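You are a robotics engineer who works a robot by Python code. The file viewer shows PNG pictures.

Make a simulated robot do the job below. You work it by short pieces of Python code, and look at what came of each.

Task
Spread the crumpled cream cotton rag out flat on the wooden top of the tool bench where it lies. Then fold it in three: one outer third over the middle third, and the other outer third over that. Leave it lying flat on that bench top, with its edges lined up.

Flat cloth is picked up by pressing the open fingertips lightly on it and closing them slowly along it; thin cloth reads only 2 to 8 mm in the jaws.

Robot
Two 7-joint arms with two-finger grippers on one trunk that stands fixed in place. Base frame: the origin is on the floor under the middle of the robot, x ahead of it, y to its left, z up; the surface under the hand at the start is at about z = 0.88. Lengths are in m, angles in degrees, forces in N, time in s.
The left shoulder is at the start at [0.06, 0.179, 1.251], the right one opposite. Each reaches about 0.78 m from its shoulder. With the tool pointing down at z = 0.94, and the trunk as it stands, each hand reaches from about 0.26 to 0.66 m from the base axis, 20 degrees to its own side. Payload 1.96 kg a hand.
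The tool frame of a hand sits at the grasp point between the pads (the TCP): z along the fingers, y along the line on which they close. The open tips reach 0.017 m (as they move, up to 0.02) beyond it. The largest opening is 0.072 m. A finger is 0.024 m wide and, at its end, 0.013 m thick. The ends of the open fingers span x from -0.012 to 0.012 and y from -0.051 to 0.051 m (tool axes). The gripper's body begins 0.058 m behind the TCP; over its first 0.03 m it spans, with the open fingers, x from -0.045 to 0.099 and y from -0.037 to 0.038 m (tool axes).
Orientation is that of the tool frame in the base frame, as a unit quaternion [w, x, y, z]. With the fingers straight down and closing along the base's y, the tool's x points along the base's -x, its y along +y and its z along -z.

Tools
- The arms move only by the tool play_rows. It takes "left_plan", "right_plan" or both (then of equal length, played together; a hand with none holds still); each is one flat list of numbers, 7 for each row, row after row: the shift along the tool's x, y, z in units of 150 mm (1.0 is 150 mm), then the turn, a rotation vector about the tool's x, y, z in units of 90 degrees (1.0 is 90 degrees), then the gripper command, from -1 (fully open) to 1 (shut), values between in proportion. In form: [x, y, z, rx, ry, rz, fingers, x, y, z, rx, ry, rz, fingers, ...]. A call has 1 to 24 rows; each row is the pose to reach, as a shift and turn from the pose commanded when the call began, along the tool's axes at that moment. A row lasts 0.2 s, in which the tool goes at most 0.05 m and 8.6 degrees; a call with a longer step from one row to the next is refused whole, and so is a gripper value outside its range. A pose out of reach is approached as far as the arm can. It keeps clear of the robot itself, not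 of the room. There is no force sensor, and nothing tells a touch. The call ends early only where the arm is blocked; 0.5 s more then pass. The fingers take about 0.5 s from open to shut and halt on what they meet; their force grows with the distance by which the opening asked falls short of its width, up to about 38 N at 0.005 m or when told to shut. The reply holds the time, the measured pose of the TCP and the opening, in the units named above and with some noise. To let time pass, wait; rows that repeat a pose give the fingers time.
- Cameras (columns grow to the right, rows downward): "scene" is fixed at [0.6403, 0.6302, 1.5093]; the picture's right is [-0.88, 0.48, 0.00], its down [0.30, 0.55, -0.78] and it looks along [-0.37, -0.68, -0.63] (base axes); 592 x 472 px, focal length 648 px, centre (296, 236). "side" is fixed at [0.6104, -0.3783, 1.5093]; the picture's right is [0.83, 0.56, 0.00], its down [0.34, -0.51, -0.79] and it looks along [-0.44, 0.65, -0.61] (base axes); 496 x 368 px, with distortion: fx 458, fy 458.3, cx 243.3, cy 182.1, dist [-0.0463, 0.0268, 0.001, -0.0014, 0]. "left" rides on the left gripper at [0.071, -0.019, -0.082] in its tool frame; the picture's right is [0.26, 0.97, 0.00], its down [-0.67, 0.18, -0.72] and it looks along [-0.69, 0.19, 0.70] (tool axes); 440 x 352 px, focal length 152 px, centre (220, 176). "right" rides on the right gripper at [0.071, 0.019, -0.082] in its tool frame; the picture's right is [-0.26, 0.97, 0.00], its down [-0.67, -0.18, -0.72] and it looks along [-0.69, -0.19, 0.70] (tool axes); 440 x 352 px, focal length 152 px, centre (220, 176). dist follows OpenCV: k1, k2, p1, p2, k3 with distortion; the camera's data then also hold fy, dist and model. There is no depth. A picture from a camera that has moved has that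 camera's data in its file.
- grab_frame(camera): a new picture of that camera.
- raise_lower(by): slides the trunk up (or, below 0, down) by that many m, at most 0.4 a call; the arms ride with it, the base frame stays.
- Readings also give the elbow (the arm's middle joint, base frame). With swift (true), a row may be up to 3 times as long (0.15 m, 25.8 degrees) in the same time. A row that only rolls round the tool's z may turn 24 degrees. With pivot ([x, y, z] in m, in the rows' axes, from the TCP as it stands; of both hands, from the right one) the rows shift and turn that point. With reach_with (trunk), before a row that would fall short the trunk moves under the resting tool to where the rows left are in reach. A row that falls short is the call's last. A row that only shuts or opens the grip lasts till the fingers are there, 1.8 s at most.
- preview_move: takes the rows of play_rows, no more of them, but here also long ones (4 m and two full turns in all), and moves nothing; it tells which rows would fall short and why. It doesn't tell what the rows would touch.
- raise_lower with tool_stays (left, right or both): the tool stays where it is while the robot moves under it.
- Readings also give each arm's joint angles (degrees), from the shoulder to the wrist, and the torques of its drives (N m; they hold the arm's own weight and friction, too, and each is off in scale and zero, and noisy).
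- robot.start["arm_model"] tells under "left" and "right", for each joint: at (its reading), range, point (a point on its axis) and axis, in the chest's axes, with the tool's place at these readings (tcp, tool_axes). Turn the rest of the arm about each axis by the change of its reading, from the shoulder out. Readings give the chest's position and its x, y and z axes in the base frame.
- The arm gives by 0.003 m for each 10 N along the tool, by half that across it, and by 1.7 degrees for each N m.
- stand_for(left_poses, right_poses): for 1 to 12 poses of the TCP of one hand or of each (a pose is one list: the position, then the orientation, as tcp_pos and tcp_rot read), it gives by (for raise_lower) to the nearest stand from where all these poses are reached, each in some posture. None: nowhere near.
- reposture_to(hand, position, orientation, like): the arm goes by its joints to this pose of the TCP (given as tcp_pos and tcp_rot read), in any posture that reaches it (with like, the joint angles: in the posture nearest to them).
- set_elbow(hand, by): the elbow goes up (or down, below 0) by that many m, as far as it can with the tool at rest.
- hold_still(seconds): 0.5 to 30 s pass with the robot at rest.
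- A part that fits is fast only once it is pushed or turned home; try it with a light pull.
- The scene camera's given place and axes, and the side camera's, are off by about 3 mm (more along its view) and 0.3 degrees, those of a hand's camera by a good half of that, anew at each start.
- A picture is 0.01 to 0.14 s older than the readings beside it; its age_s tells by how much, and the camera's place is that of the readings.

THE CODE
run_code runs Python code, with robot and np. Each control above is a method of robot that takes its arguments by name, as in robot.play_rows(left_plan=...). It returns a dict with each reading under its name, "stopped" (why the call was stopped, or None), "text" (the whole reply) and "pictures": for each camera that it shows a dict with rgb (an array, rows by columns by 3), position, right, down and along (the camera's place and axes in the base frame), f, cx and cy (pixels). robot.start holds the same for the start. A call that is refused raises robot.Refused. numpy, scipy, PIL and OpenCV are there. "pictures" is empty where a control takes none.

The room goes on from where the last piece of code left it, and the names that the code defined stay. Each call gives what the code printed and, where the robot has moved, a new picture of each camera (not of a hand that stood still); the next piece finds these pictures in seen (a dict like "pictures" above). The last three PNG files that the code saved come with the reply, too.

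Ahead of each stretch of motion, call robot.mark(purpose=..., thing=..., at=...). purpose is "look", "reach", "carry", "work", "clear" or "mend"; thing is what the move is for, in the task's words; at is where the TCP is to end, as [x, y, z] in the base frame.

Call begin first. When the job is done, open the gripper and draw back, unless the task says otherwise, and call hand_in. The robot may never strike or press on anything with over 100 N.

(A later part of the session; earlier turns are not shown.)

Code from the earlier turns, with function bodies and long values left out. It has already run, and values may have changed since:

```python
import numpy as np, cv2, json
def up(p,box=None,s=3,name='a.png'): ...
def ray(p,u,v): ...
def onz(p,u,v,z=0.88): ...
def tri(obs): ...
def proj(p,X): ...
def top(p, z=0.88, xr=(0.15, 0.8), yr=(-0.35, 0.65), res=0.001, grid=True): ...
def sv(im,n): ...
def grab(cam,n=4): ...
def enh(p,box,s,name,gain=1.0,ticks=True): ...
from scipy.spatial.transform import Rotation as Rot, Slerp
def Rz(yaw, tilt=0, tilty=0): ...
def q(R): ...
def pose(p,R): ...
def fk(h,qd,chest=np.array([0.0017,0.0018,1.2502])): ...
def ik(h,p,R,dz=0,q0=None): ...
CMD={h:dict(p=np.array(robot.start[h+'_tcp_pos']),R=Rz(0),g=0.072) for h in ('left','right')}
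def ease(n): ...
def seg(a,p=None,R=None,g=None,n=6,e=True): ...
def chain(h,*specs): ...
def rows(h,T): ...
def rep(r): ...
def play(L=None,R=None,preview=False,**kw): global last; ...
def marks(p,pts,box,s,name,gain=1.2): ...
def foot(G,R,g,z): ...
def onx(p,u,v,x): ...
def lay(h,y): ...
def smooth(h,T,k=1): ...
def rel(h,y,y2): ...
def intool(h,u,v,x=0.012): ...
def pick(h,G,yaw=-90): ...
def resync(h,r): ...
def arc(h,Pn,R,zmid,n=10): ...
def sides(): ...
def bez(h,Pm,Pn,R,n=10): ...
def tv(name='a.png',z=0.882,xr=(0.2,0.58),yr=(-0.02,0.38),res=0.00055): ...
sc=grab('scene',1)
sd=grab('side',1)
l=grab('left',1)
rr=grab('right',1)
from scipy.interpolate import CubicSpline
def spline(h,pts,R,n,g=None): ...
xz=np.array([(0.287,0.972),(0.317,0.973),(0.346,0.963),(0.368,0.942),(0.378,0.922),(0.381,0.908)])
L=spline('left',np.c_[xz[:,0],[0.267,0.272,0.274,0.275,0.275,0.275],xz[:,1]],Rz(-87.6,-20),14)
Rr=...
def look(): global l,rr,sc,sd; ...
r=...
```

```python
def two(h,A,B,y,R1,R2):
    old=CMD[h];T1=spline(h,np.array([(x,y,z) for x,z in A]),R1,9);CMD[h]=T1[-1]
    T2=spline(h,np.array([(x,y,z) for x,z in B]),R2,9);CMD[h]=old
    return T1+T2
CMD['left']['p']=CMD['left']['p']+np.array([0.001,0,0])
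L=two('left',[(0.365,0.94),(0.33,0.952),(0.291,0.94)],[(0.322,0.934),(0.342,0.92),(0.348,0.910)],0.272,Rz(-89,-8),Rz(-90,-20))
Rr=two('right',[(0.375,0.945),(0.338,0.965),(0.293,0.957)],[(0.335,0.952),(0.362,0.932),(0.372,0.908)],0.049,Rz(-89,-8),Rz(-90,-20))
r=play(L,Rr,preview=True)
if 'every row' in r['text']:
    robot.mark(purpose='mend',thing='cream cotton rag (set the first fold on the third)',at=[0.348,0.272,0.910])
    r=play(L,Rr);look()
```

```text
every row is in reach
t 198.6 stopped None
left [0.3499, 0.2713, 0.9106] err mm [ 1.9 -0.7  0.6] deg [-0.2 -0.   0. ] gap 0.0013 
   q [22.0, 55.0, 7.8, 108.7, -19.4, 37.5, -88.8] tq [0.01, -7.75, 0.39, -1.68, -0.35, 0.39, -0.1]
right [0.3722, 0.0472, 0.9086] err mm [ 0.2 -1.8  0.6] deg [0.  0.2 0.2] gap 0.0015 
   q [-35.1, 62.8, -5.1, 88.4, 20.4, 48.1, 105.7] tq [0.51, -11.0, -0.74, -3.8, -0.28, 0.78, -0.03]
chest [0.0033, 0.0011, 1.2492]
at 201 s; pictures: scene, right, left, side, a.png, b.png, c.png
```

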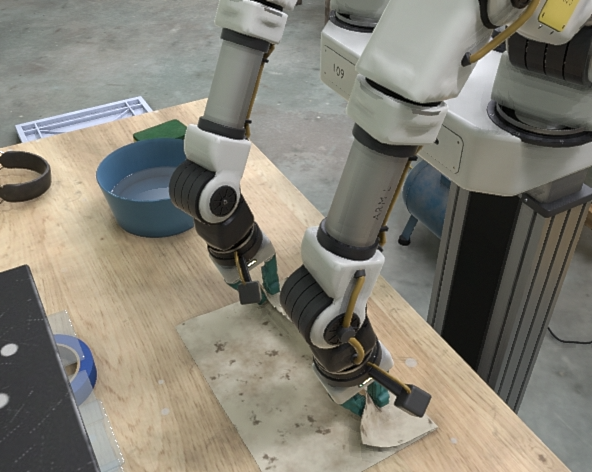

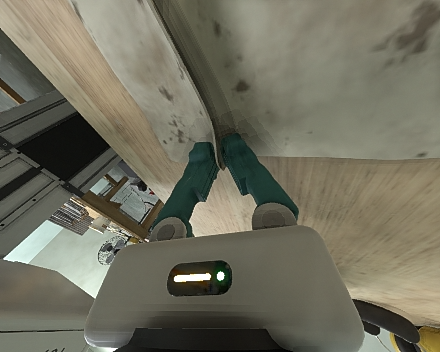

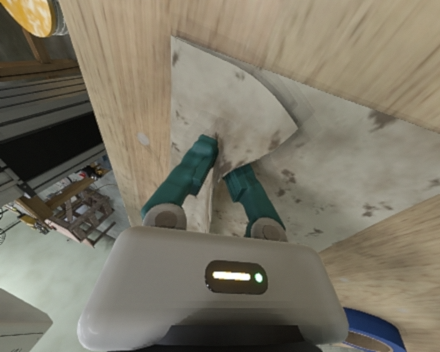

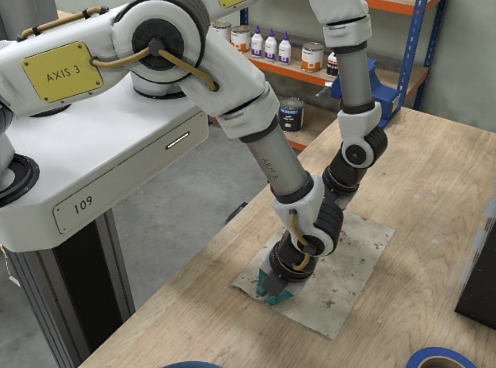

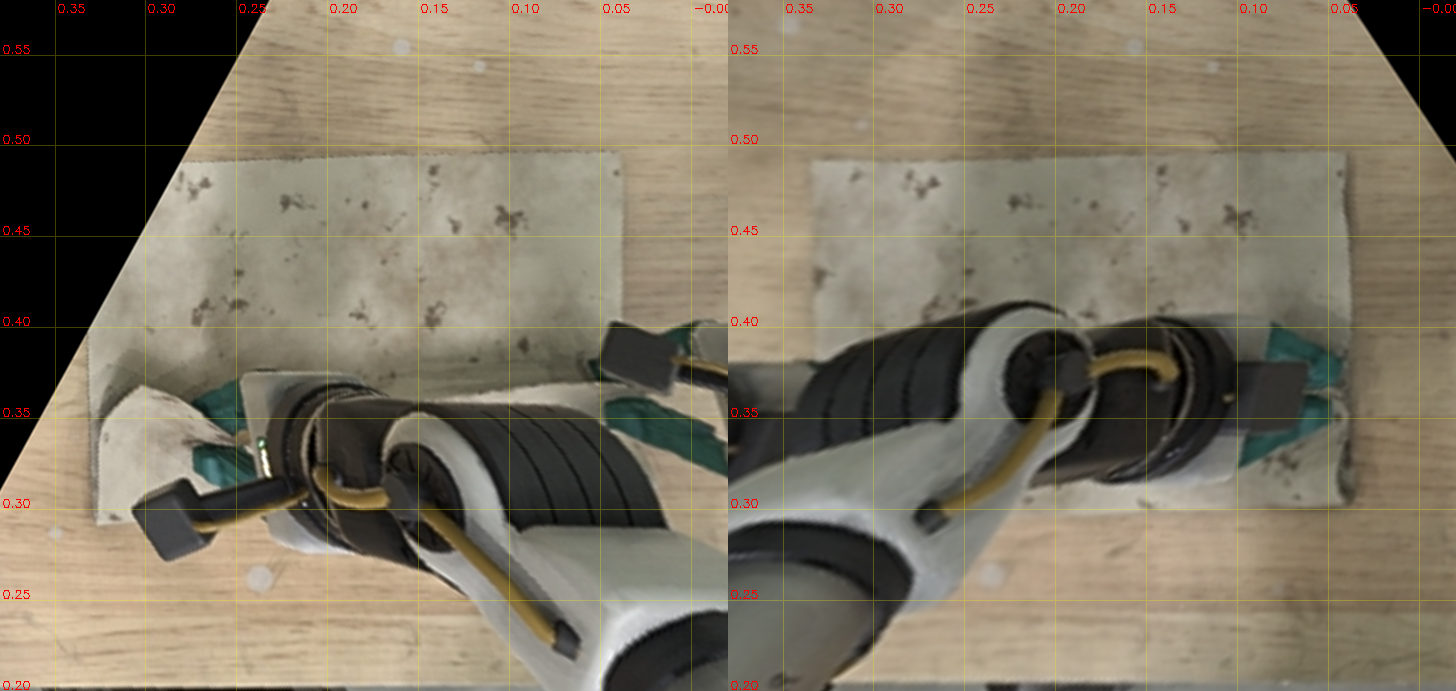

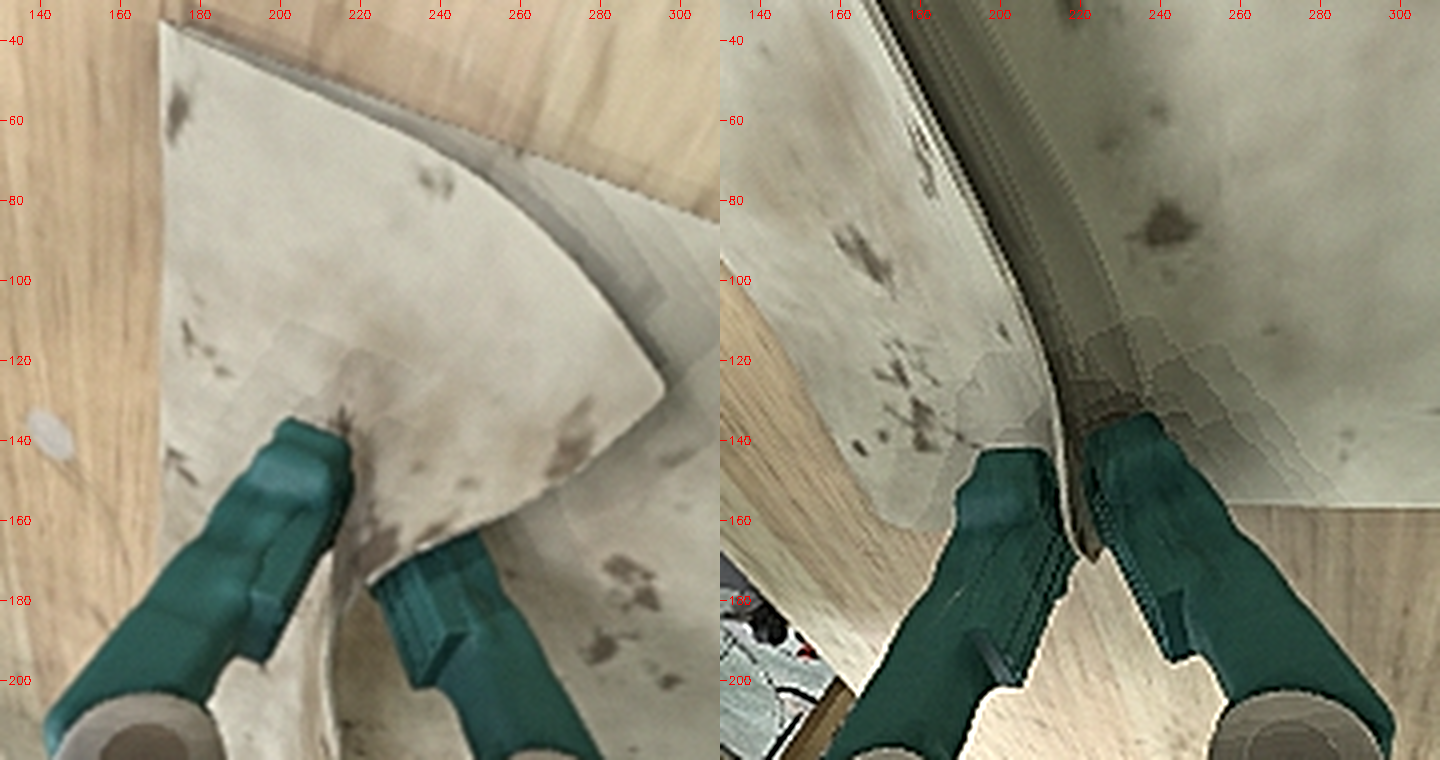

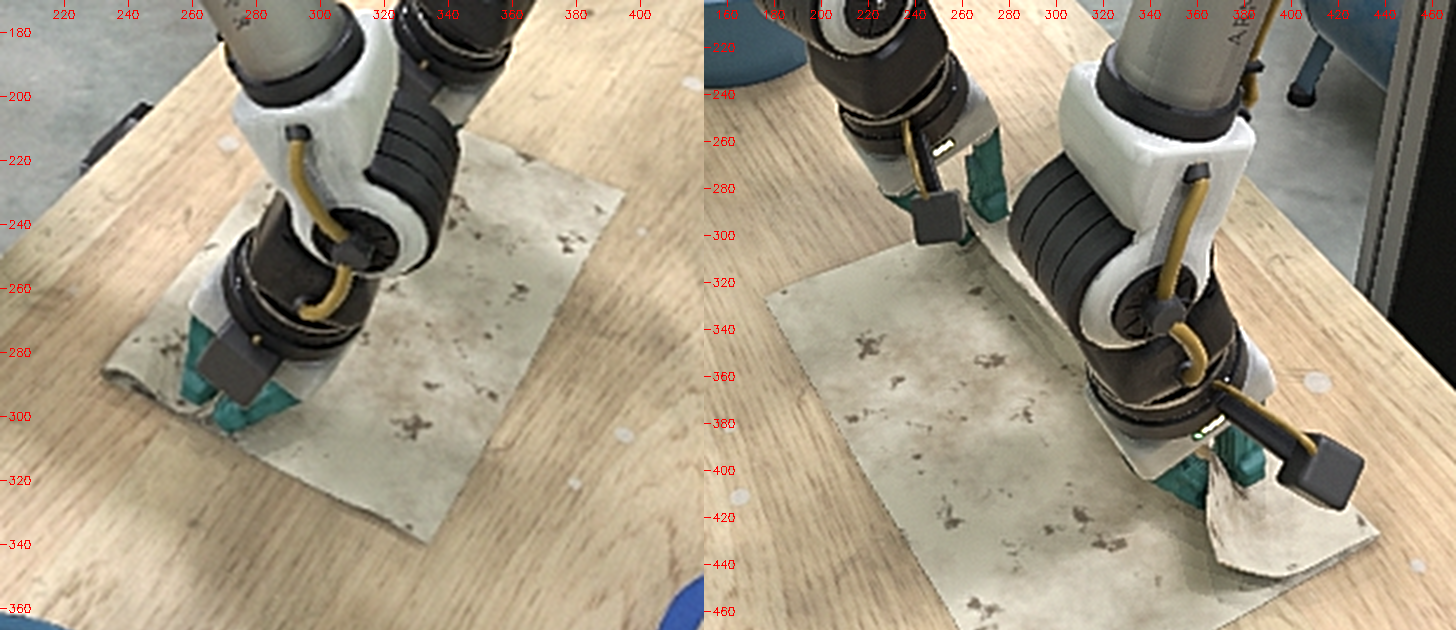

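```python
def letgo(h,y2,x2):
    p=CMD[h]['p']
    return smooth(h,chain(h,dict(p=[p[0]+0.019,p[1],0.917],g=0.036,R=Rz(-90,-11),n=4,e=False),dict(p=[p[0]+0.052,p[1],0.924],R=Rz(-90,-3),n=3,e=False),dict(p=[x2-0.02,(p[1]+2*y2)/3,0.952],R=Rz(-89.5,-2),n=3,e=False),dict(p=[x2,y2,0.95],R=Rz(-89,-2),n=3)))
L=letgo('left',0.319,0.473);Rr=letgo('right',0.053,0.477)
r=play(L,Rr,preview=True)
if 'every row' in r['text']:
    robot.mark(purpose='clear',thing='cream cotton rag (near third)',at=[0.473,0.319,0.95])
    r=play(L,Rr);look()
```

```text
every row is in reach
t 207.8 stopped None
left [0.4725, 0.3185, 0.9501] err mm [-0.5 -0.5  0.1] deg [-0.3 -0.1 -0.2] gap 0.0356 
   q [28.7, 54.9, 12.8, 92.6, -18.6, 36.3, -95.1] tq [-0.99, -9.44, 1.56, -4.69, -0.1, 0.01, -0.09]
right [0.4763, 0.0516, 0.9507] err mm [-0.7 -1.4  0.7] deg [ 0.1 -0.1 -0.2] gap 0.0356 
   q [-36.9, 60.2, -11.8, 80.4, 16.9, 42.6, 107.2] tq [-0.04, -12.61, -1.3, -4.58, -0.14, 0.0, -0.06]
chest [0.0034, 0.0015, 1.2491]
at 208 s; pictures: scene, right, left, side, a.png, b.png, c.png
```

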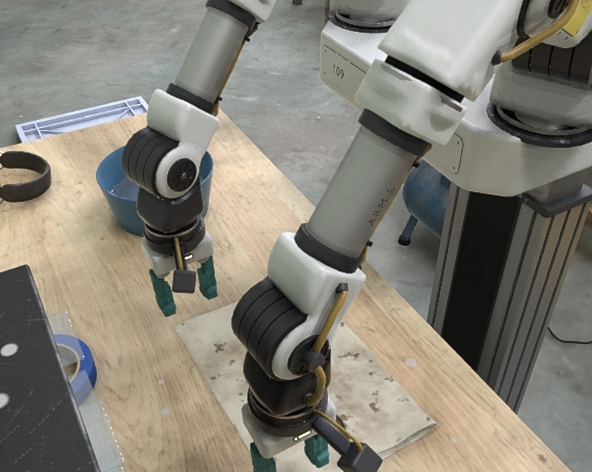

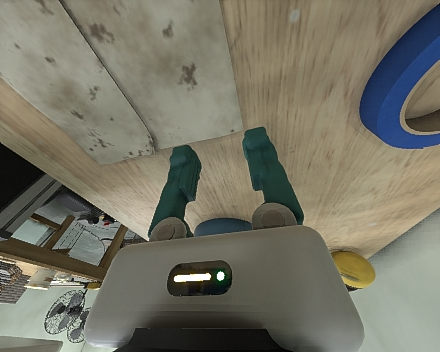

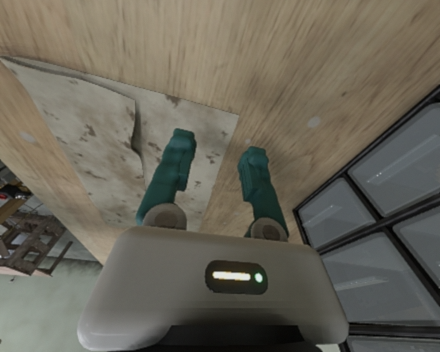

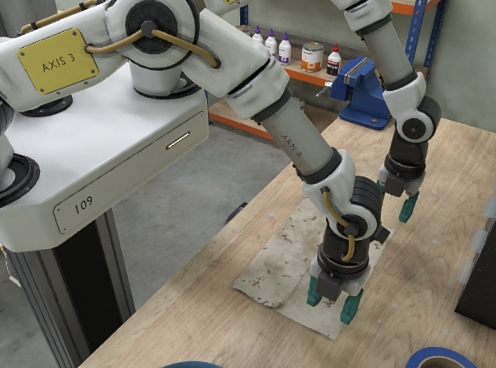

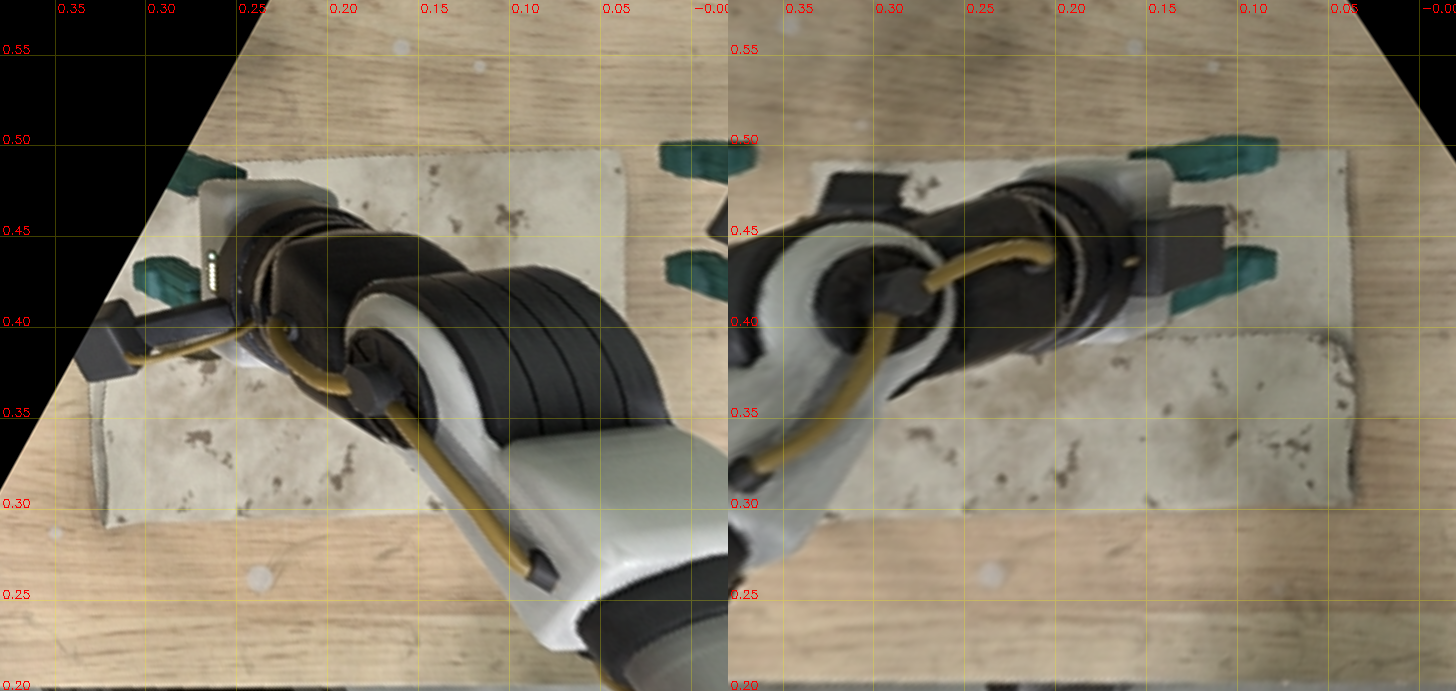

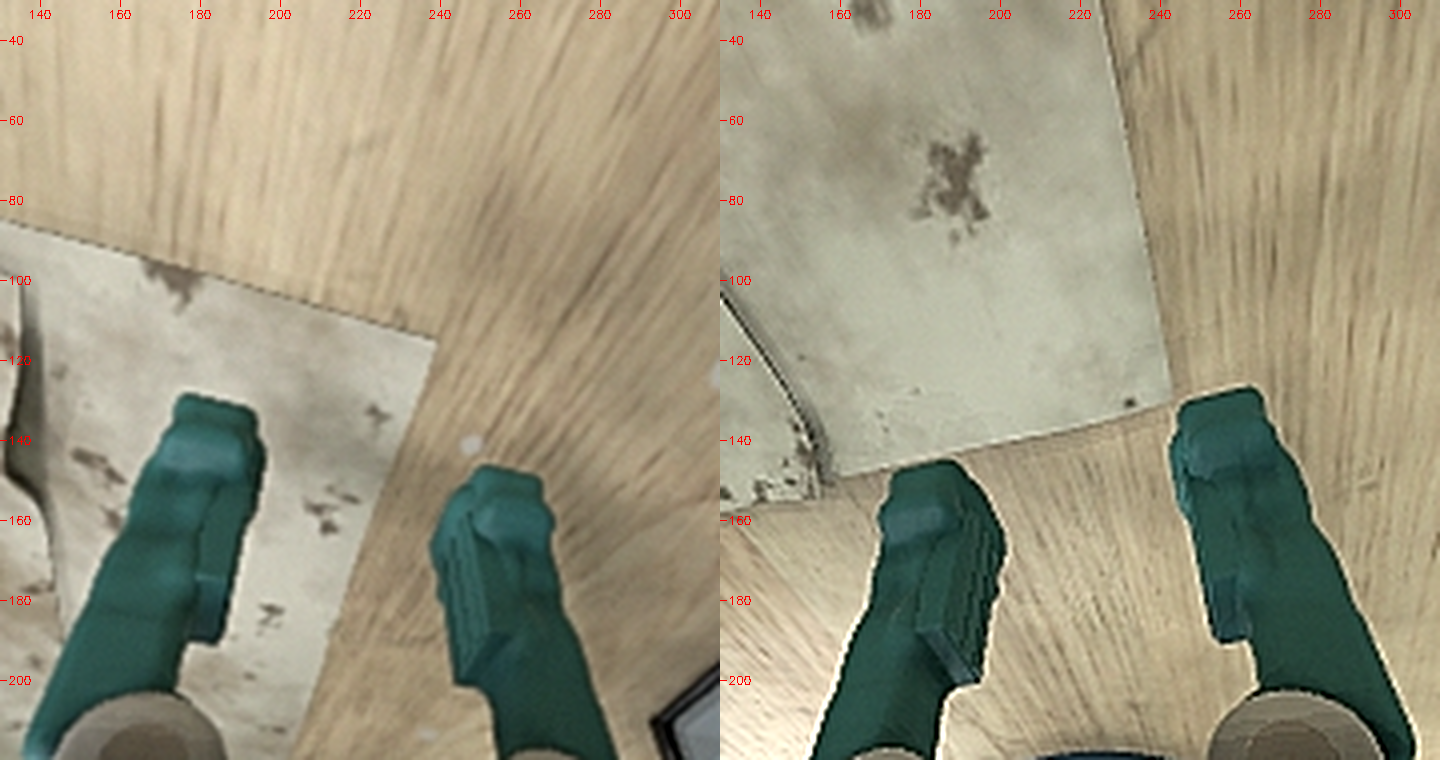

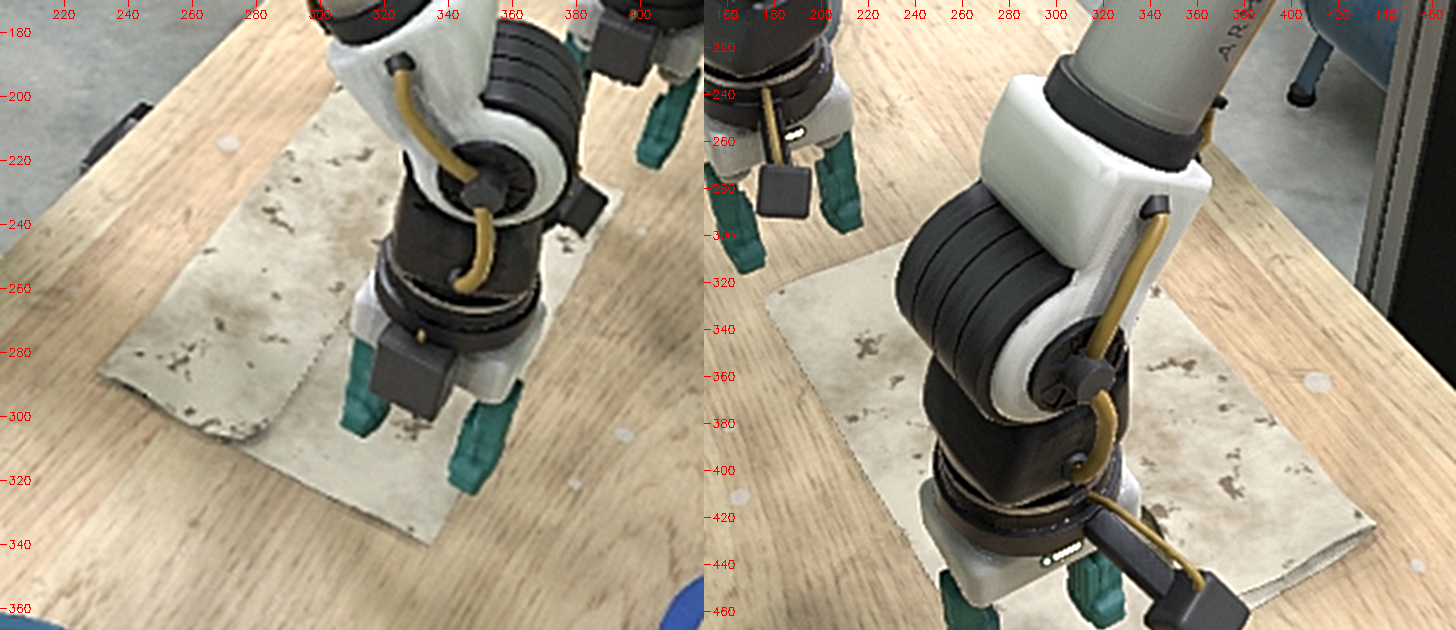

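```python
sc=grab('scene',2);sd=grab('side',2);l=grab('left',3);rr=grab('right',3)
sv(np.hstack([top(l,0.884,(0.26,0.54),(0.12,0.36),0.0004),top(rr,0.884,(0.26,0.54),(0.0,0.24),0.0004)]),'a.png')
enh(l,(0,40,250,270),4,'b.png',1.3)
print('FL',onz(l,239,115.5,0.882),onz(l,222,165,0.882),onz(l,130,85,0.882),onz(sd,394,229.5,0.882))
print('FR',onz(rr,243,130.5,0.882),onz(rr,225,30,0.882),onz(rr,170,148,0.882),onz(sd,335,340.5,0.882),onz(sc,176,326.5,0.882))
print('flap corners',onz(l,135,100,0.886),onz(rr,155,154,0.886),onz(sd,277,307,0.886))
```

```text
FL [0.48749781 0.33074386 0.882     ] [0.48982354 0.26271149 0.882     ] [0.38488921 0.3287803  0.882     ] [0.48857345 0.33447312 0.882     ]
FR [0.49286672 0.03834436 0.882     ] [0.49160092 0.11917314 0.882     ] [0.40441588 0.03538482 0.882     ] [0.49859903 0.04063511 0.882     ] [0.4958363  0.03952103 0.882     ]
flap corners [0.38960446 0.31841908 0.886     ] [0.38450348 0.03382859 0.886     ] [0.39248363 0.04187582 0.886     ]
at 208 s; pictures: a.png, b.png
```

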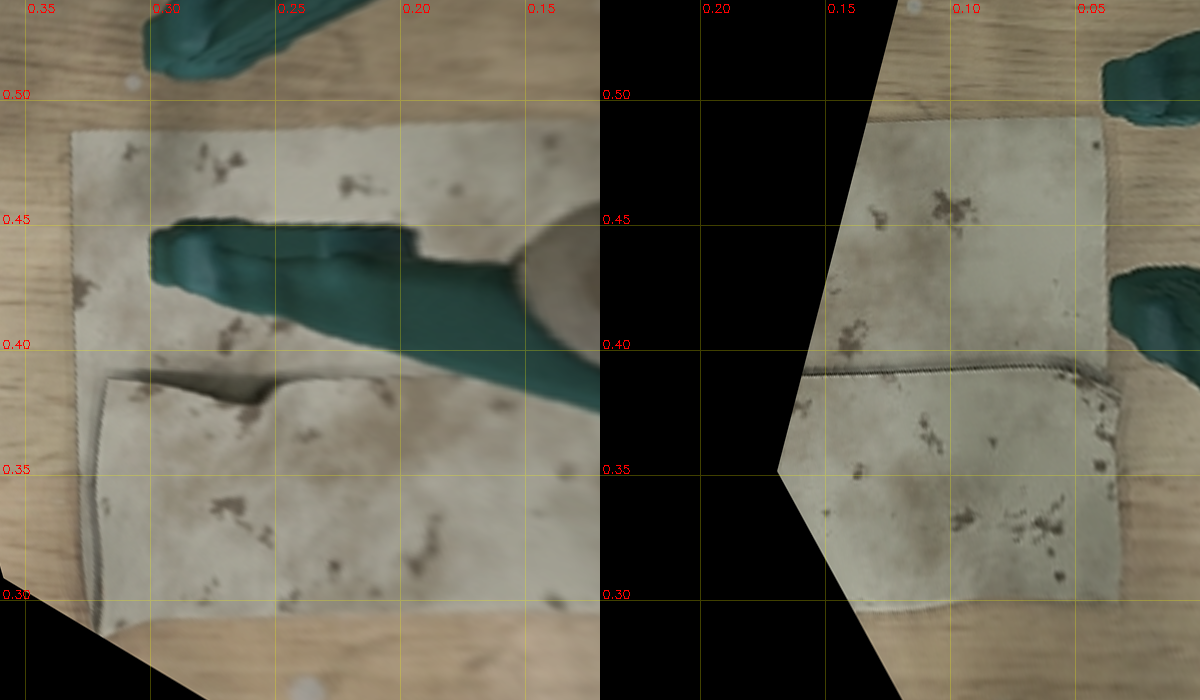

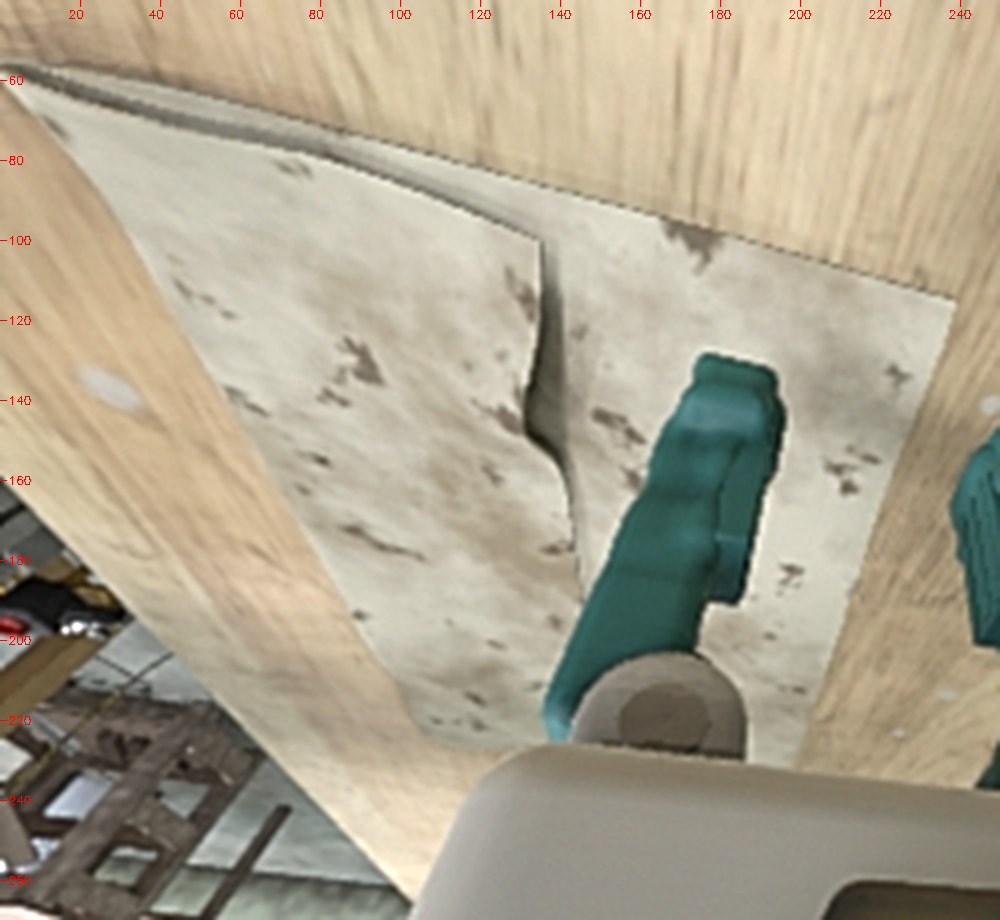

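```python
def tipsmark(p,h):
    c=CMD[h];T=np.array(last[h+'_tcp_pos']);o=[]
    for sy in (-1,1):
        o.append((T+c['R'].apply([0.012,sy*0.0228,0.0175]),(255,0,0)));o.append((T+c['R'].apply([0.012,sy*0.035,0.0175]),(255,255,0)))
    return o
GL=np.array([0.4705,0.317,0.899]);GR=np.array([0.476,0.053,0.8985])
a=marks(l,tipsmark(l,'left')+[(x,(0,0,255)) for x,_ in foot(GL-[0.0007,0,0],Rz(-89),0.0456,0.882)],(160,80,290,180),5.5,None,1.3)
b=marks(rr,tipsmark(rr,'right')+[(x,(0,0,255)) for x,_ in foot(GR-[0.0007,0,0],Rz(-89),0.0456,0.882)],(160,80,290,180),5.5,None,1.3)
sv(np.hstack([a,b]),'a.png')
print(l['position']-CMD['left']['R'].apply([0.071,-0.019,-0.082]),rr['position']-CMD['right']['R'].apply([0.071,0.019,-0.082]),CMD['left']['p'],CMD['right']['p'])
```

```text
[0.47336214 0.31964241 0.94964372] [0.47369107 0.05297922 0.9503697 ] [0.473 0.319 0.95 ] [0.477 0.053 0.95 ]
at 208 s; pictures: a.png
```

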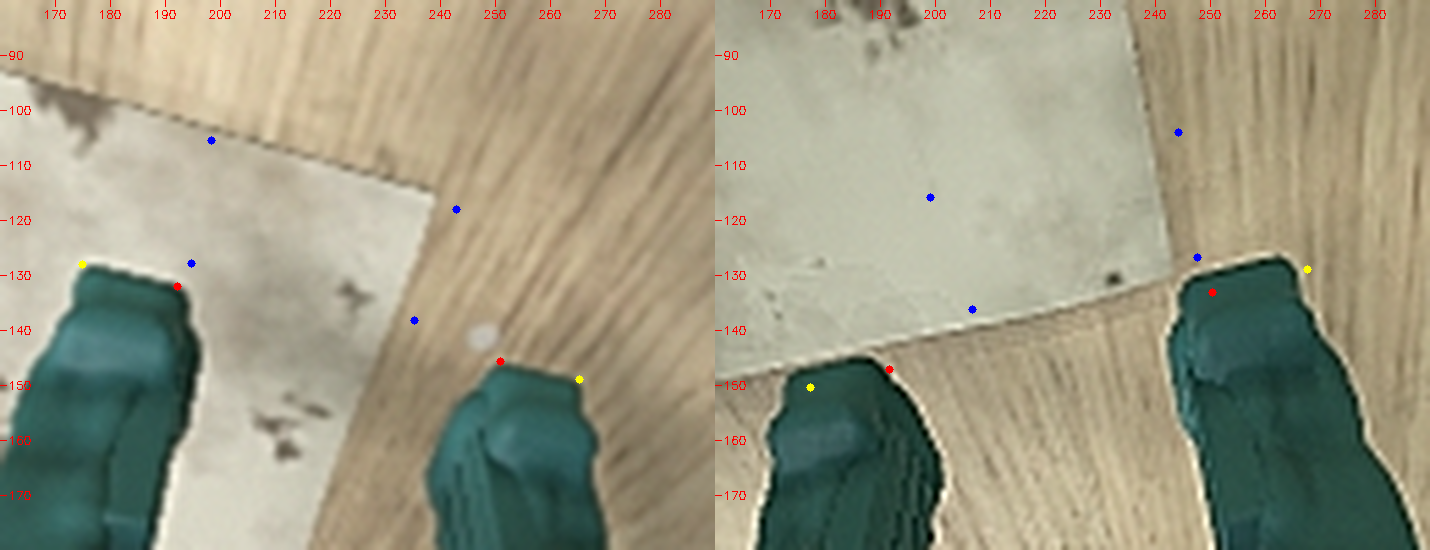

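```python
GL=np.array([0.4708,0.317,0.899]);GR=np.array([0.4787,0.053,0.8987])
def pinch(h,G,R,sgn=-1,g0=0.036,n=10):
    T=chain(h,dict(p=G,R=R,g=g0,n=6),dict(n=1))
    for i in range(1,n+2):
        g=g0*max(0,1-i/n);gl=g0*(1-(i-1)/n)
        dz=np.interp(gl,[0,0.01,0.02,0.03,0.05],[-0.002,-0.0012,-0.0005,0,0])
        T.append(dict(p=G+np.array([sgn*0.0195*(1-gl/g0)*g0/0.036,0,dz]),R=R,g=g))
    return T
robot.mark(purpose='reach',thing='cream cotton rag (far corners)',at=[float(x) for x in GL])
r=play(pinch('left',GL,Rz(-89,-2)),pinch('right',GR,Rz(-89,-2)));look()
```

```text
t 212.1 stopped None
left [0.4527, 0.3161, 0.8987] err mm [ 1.4 -0.9  1.7] deg [-0.2 -0.1 -0. ] gap 0.0003 
   q [27.7, 61.0, 10.4, 93.7, -20.2, 29.0, -93.4] tq [0.06, -7.25, 0.89, -2.46, -0.08, 0.44, -0.16]
right [0.4604, 0.053, 0.9004] err mm [1.2 0.  3.7] deg [ 0.1 -0.1 -0.2] gap 0.0102 
   q [-37.2, 66.6, -10.5, 79.7, 18.1, 36.8, 107.2] tq [-0.52, -8.92, -0.42, -2.98, -0.15, 0.44, -0.04]
chest [0.0021, -0.0002, 1.2493]
at 212 s; pictures: scene, right, left, side, a.png, b.png, c.png
```

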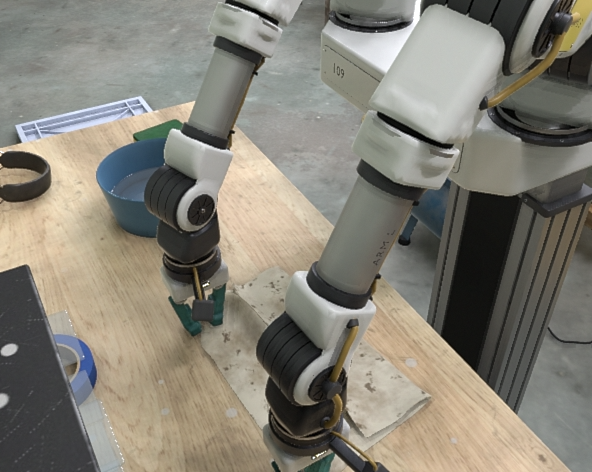

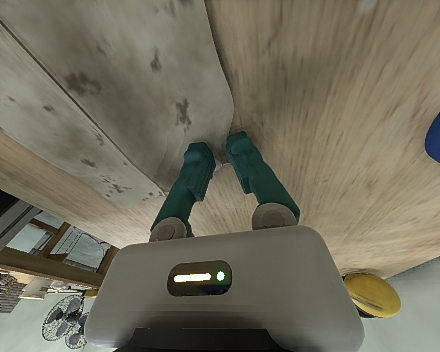

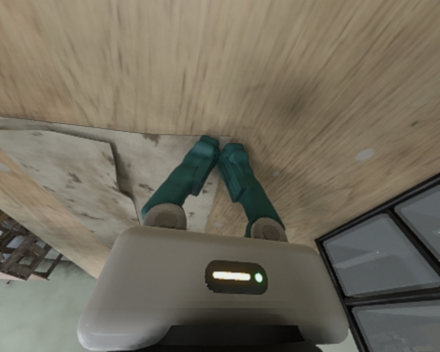

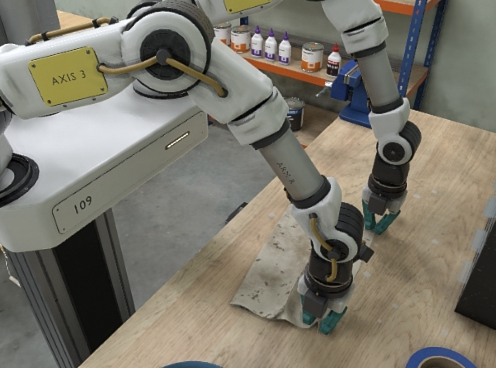

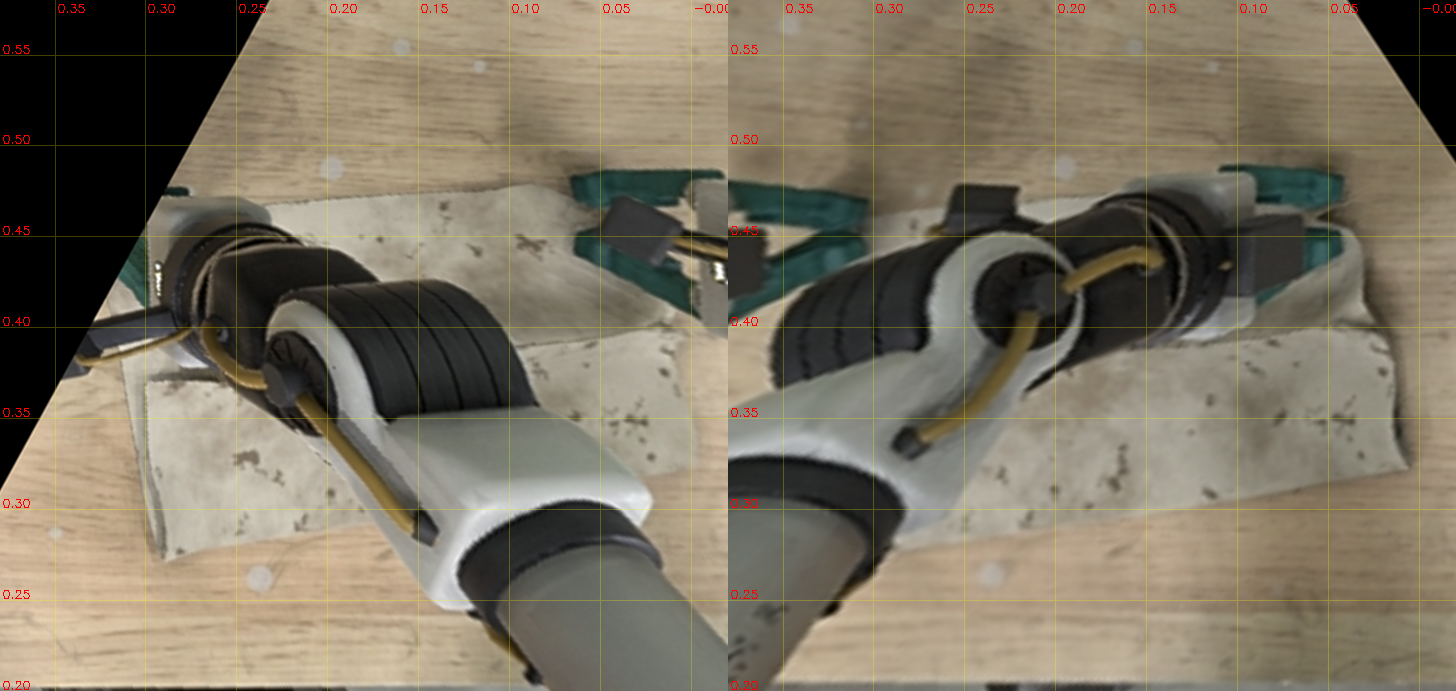

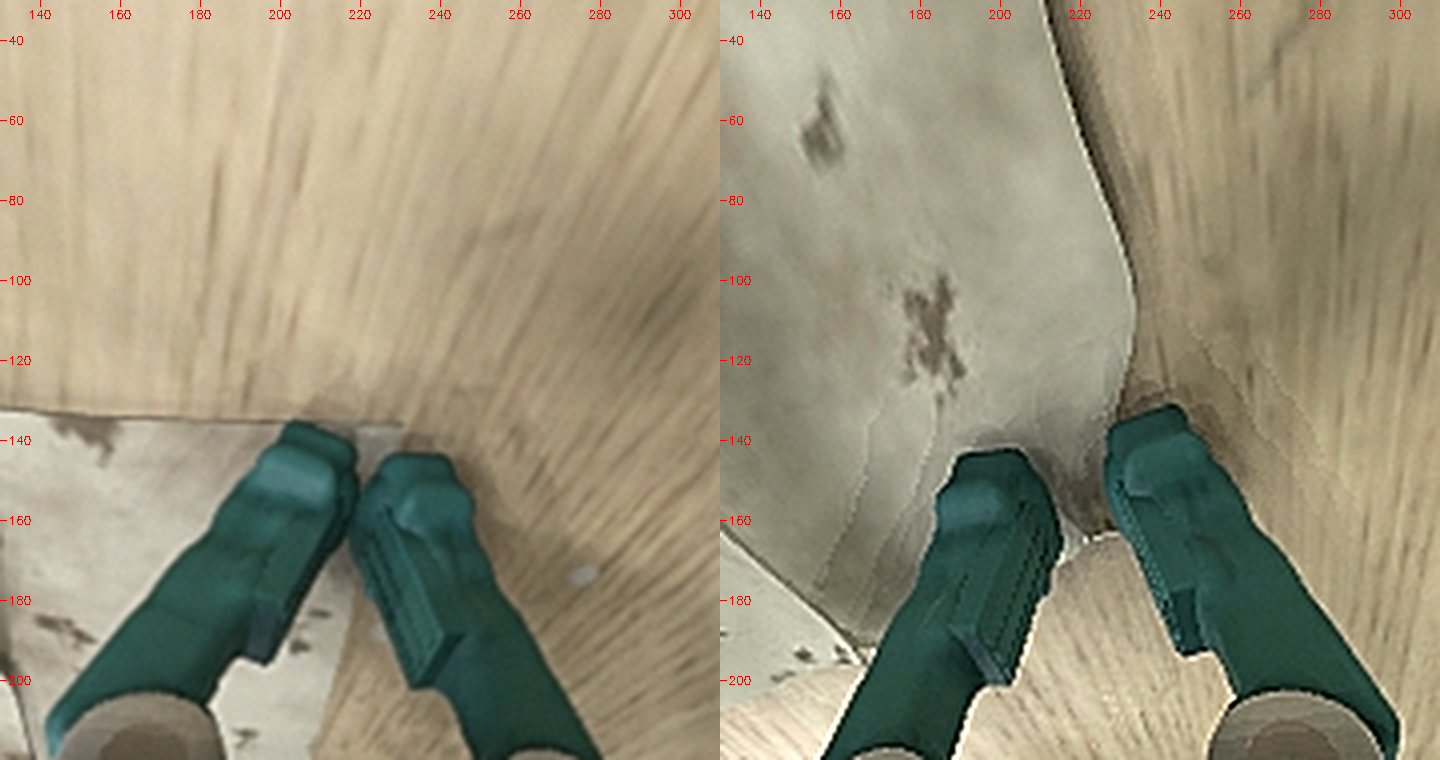

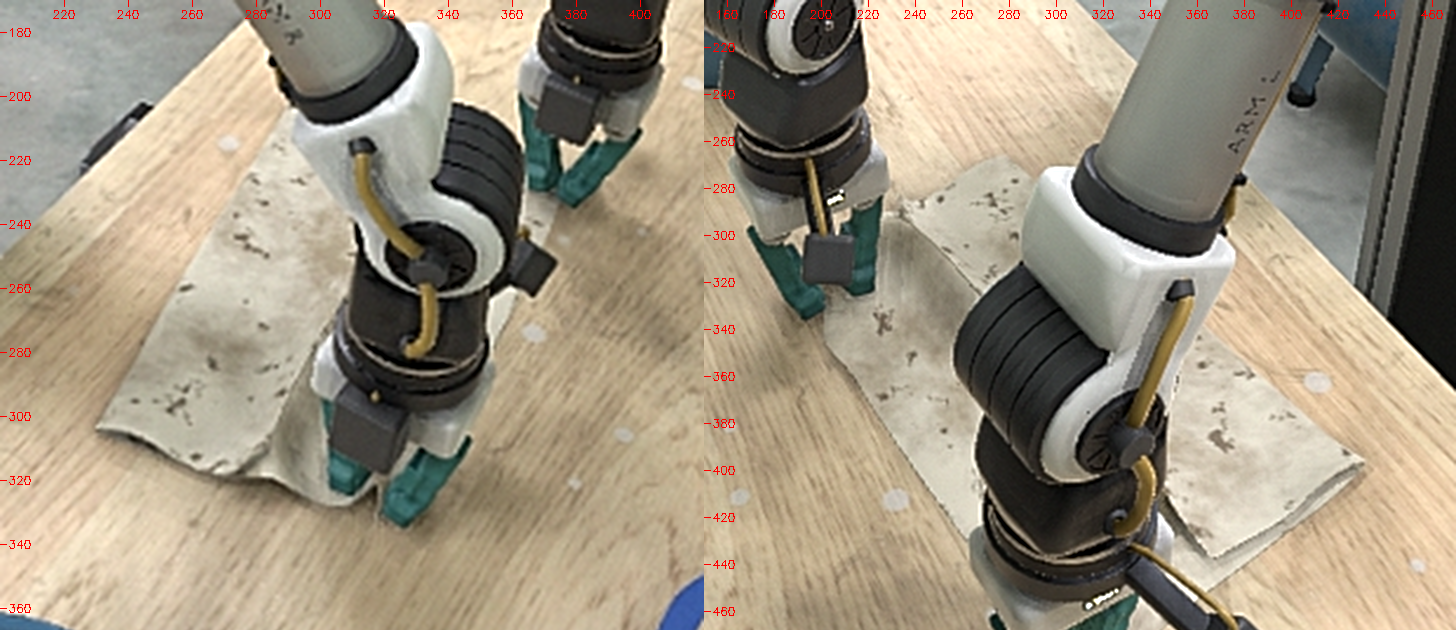

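```python
sc=grab('scene',2);sd=grab('side',3);l=grab('left',2);rr=grab('right',3)
enh(sd,(270,285,350,345),12,'a.png',1.3);enh(rr,(150,80,280,210),7,'b.png',1.4)
sv(np.hstack([top(l,0.883,(0.25,0.52),(0.12,0.36),0.0004),top(rr,0.883,(0.25,0.52),(-0.03,0.21),0.0004)]),'c.png')
```

```text
at 212 s; pictures: a.png, b.png, c.png
```

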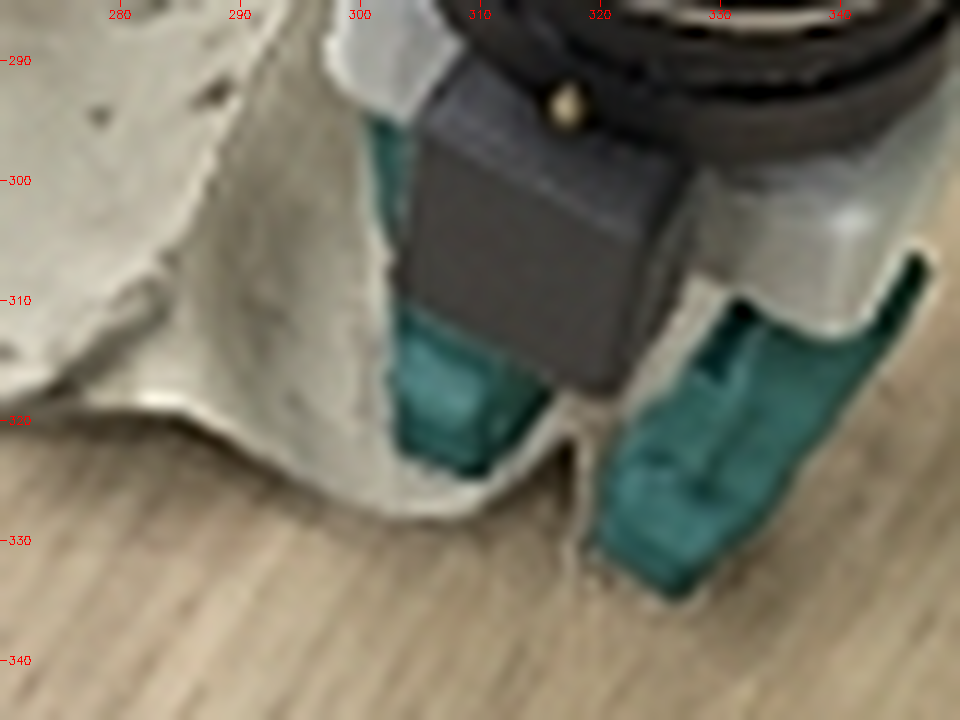

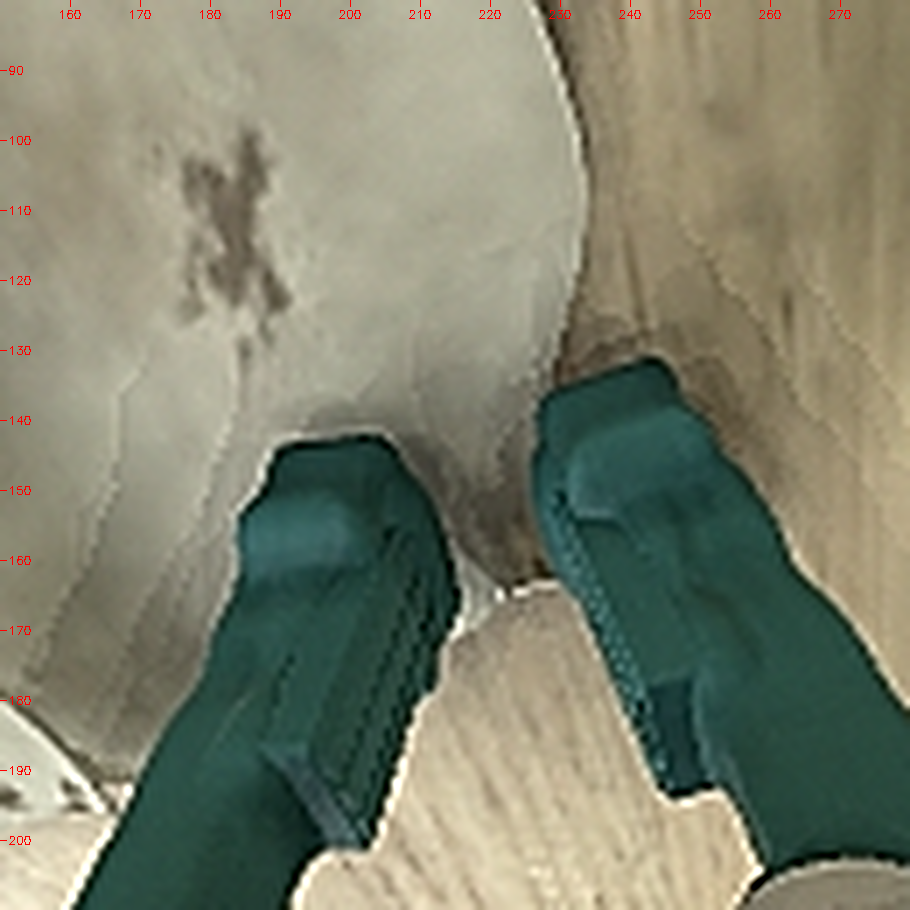

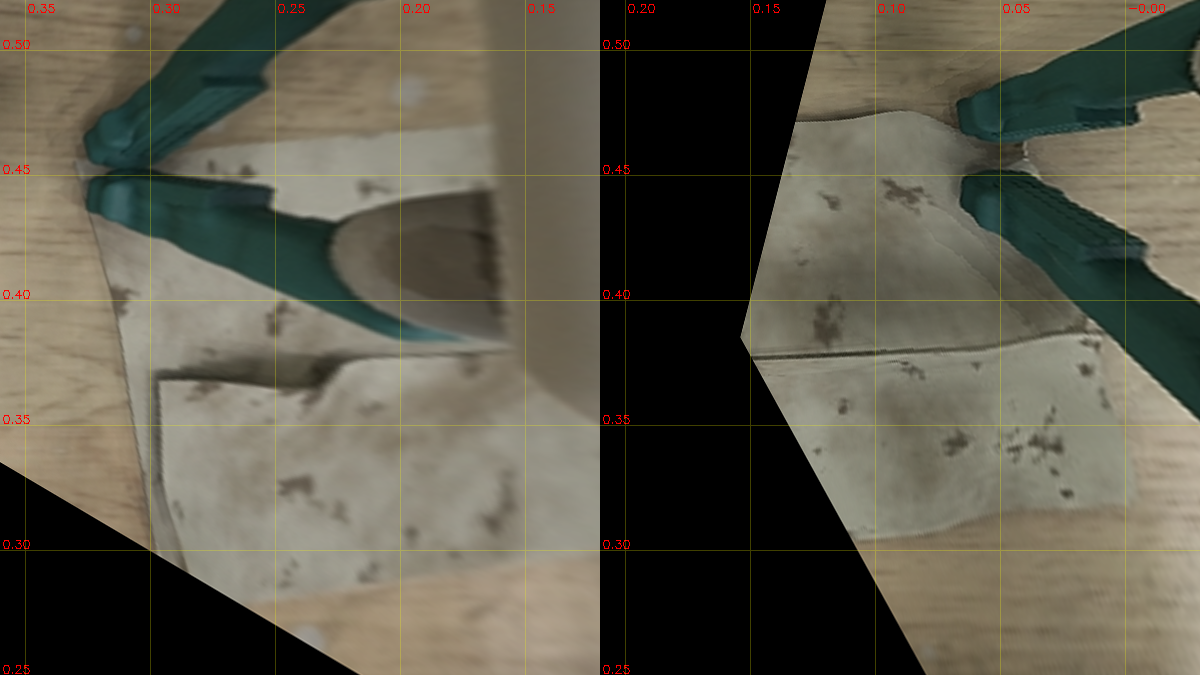

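```python
C=onz(l,230.5,136,0.882);print('corner',C,'hem',onz(l,217,165,0.882),onz(l,208,215,0.882),'side',onz(l,130,131.5,0.882))
th=np.radians(9);es=np.array([np.cos(th),np.sin(th),0]);et=np.array([-np.sin(th),np.cos(th),0])
GL=C-0.0145*et-0.0175*es;GL[2]=0.8985;print(GL)
R=Rot.from_euler('z',9,degrees=True)*Rz(-90,-0.3)
def pinch2(h,G,R,es,g0=0.036,n=10):
    T=[dict(p=G,R=R,g=g0)]
    for i in range(1,n+2):
        g=g0*max(0,1-i/n);gl=g0*(1-(i-1)/n)
        dz=np.interp(gl,[0,0.01,0.02,0.03,0.05],[-0.0018,-0.001,-0.0004,0,0])
        T.append(dict(p=G-es*0.0195*(1-gl/g0)*g0/0.036+[0,0,dz],R=R,g=g))
    return T
p0=CMD['left']['p']
L=chain('left',dict(p=p0+[0,0,0.011],n=2,e=False),dict(p=GL+[0,0,0.012],R=R,g=0.036,n=3,e=False),dict(p=GL,n=4))+pinch2('left',GL,R,es)
robot.mark(purpose='mend',thing='cream cotton rag (far left corner)',at=[float(x) for x in GL])
r=play(L);look()
```

```text
corner [0.45564082 0.33017194 0.882     ] hem [0.45371904 0.29990728 0.882     ] [0.46521162 0.21536623 0.882     ] side [0.38424375 0.31177591 0.882     ]
[0.44062458 0.31311286 0.8985    ]
t 217.1 stopped None
left [0.423, 0.3088, 0.899] err mm [ 1.6 -1.3  2.3] deg [-0.3 -0.3 -0.1] gap 0.0017 
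   q [27.3, 57.0, 8.1, 103.3, -18.4, 21.0, -86.7] tq [0.15, -6.72, 0.5, -1.5, -0.13, 0.39, -0.16]
right [0.4591, 0.0534, 0.9012] err mm [-0.1  0.4  4.5] deg [ 0.1 -0.1 -0.2] gap 0.0102 
   q [-37.2, 66.6, -10.5, 79.6, 18.1, 36.9, 107.2] tq [-0.07, -9.22, -0.76, -2.96, -0.25, 0.0, -0.07]
chest [0.0008, 0.002, 1.2499]
at 217 s; pictures: scene, left, side, a.png, b.png, c.png
```

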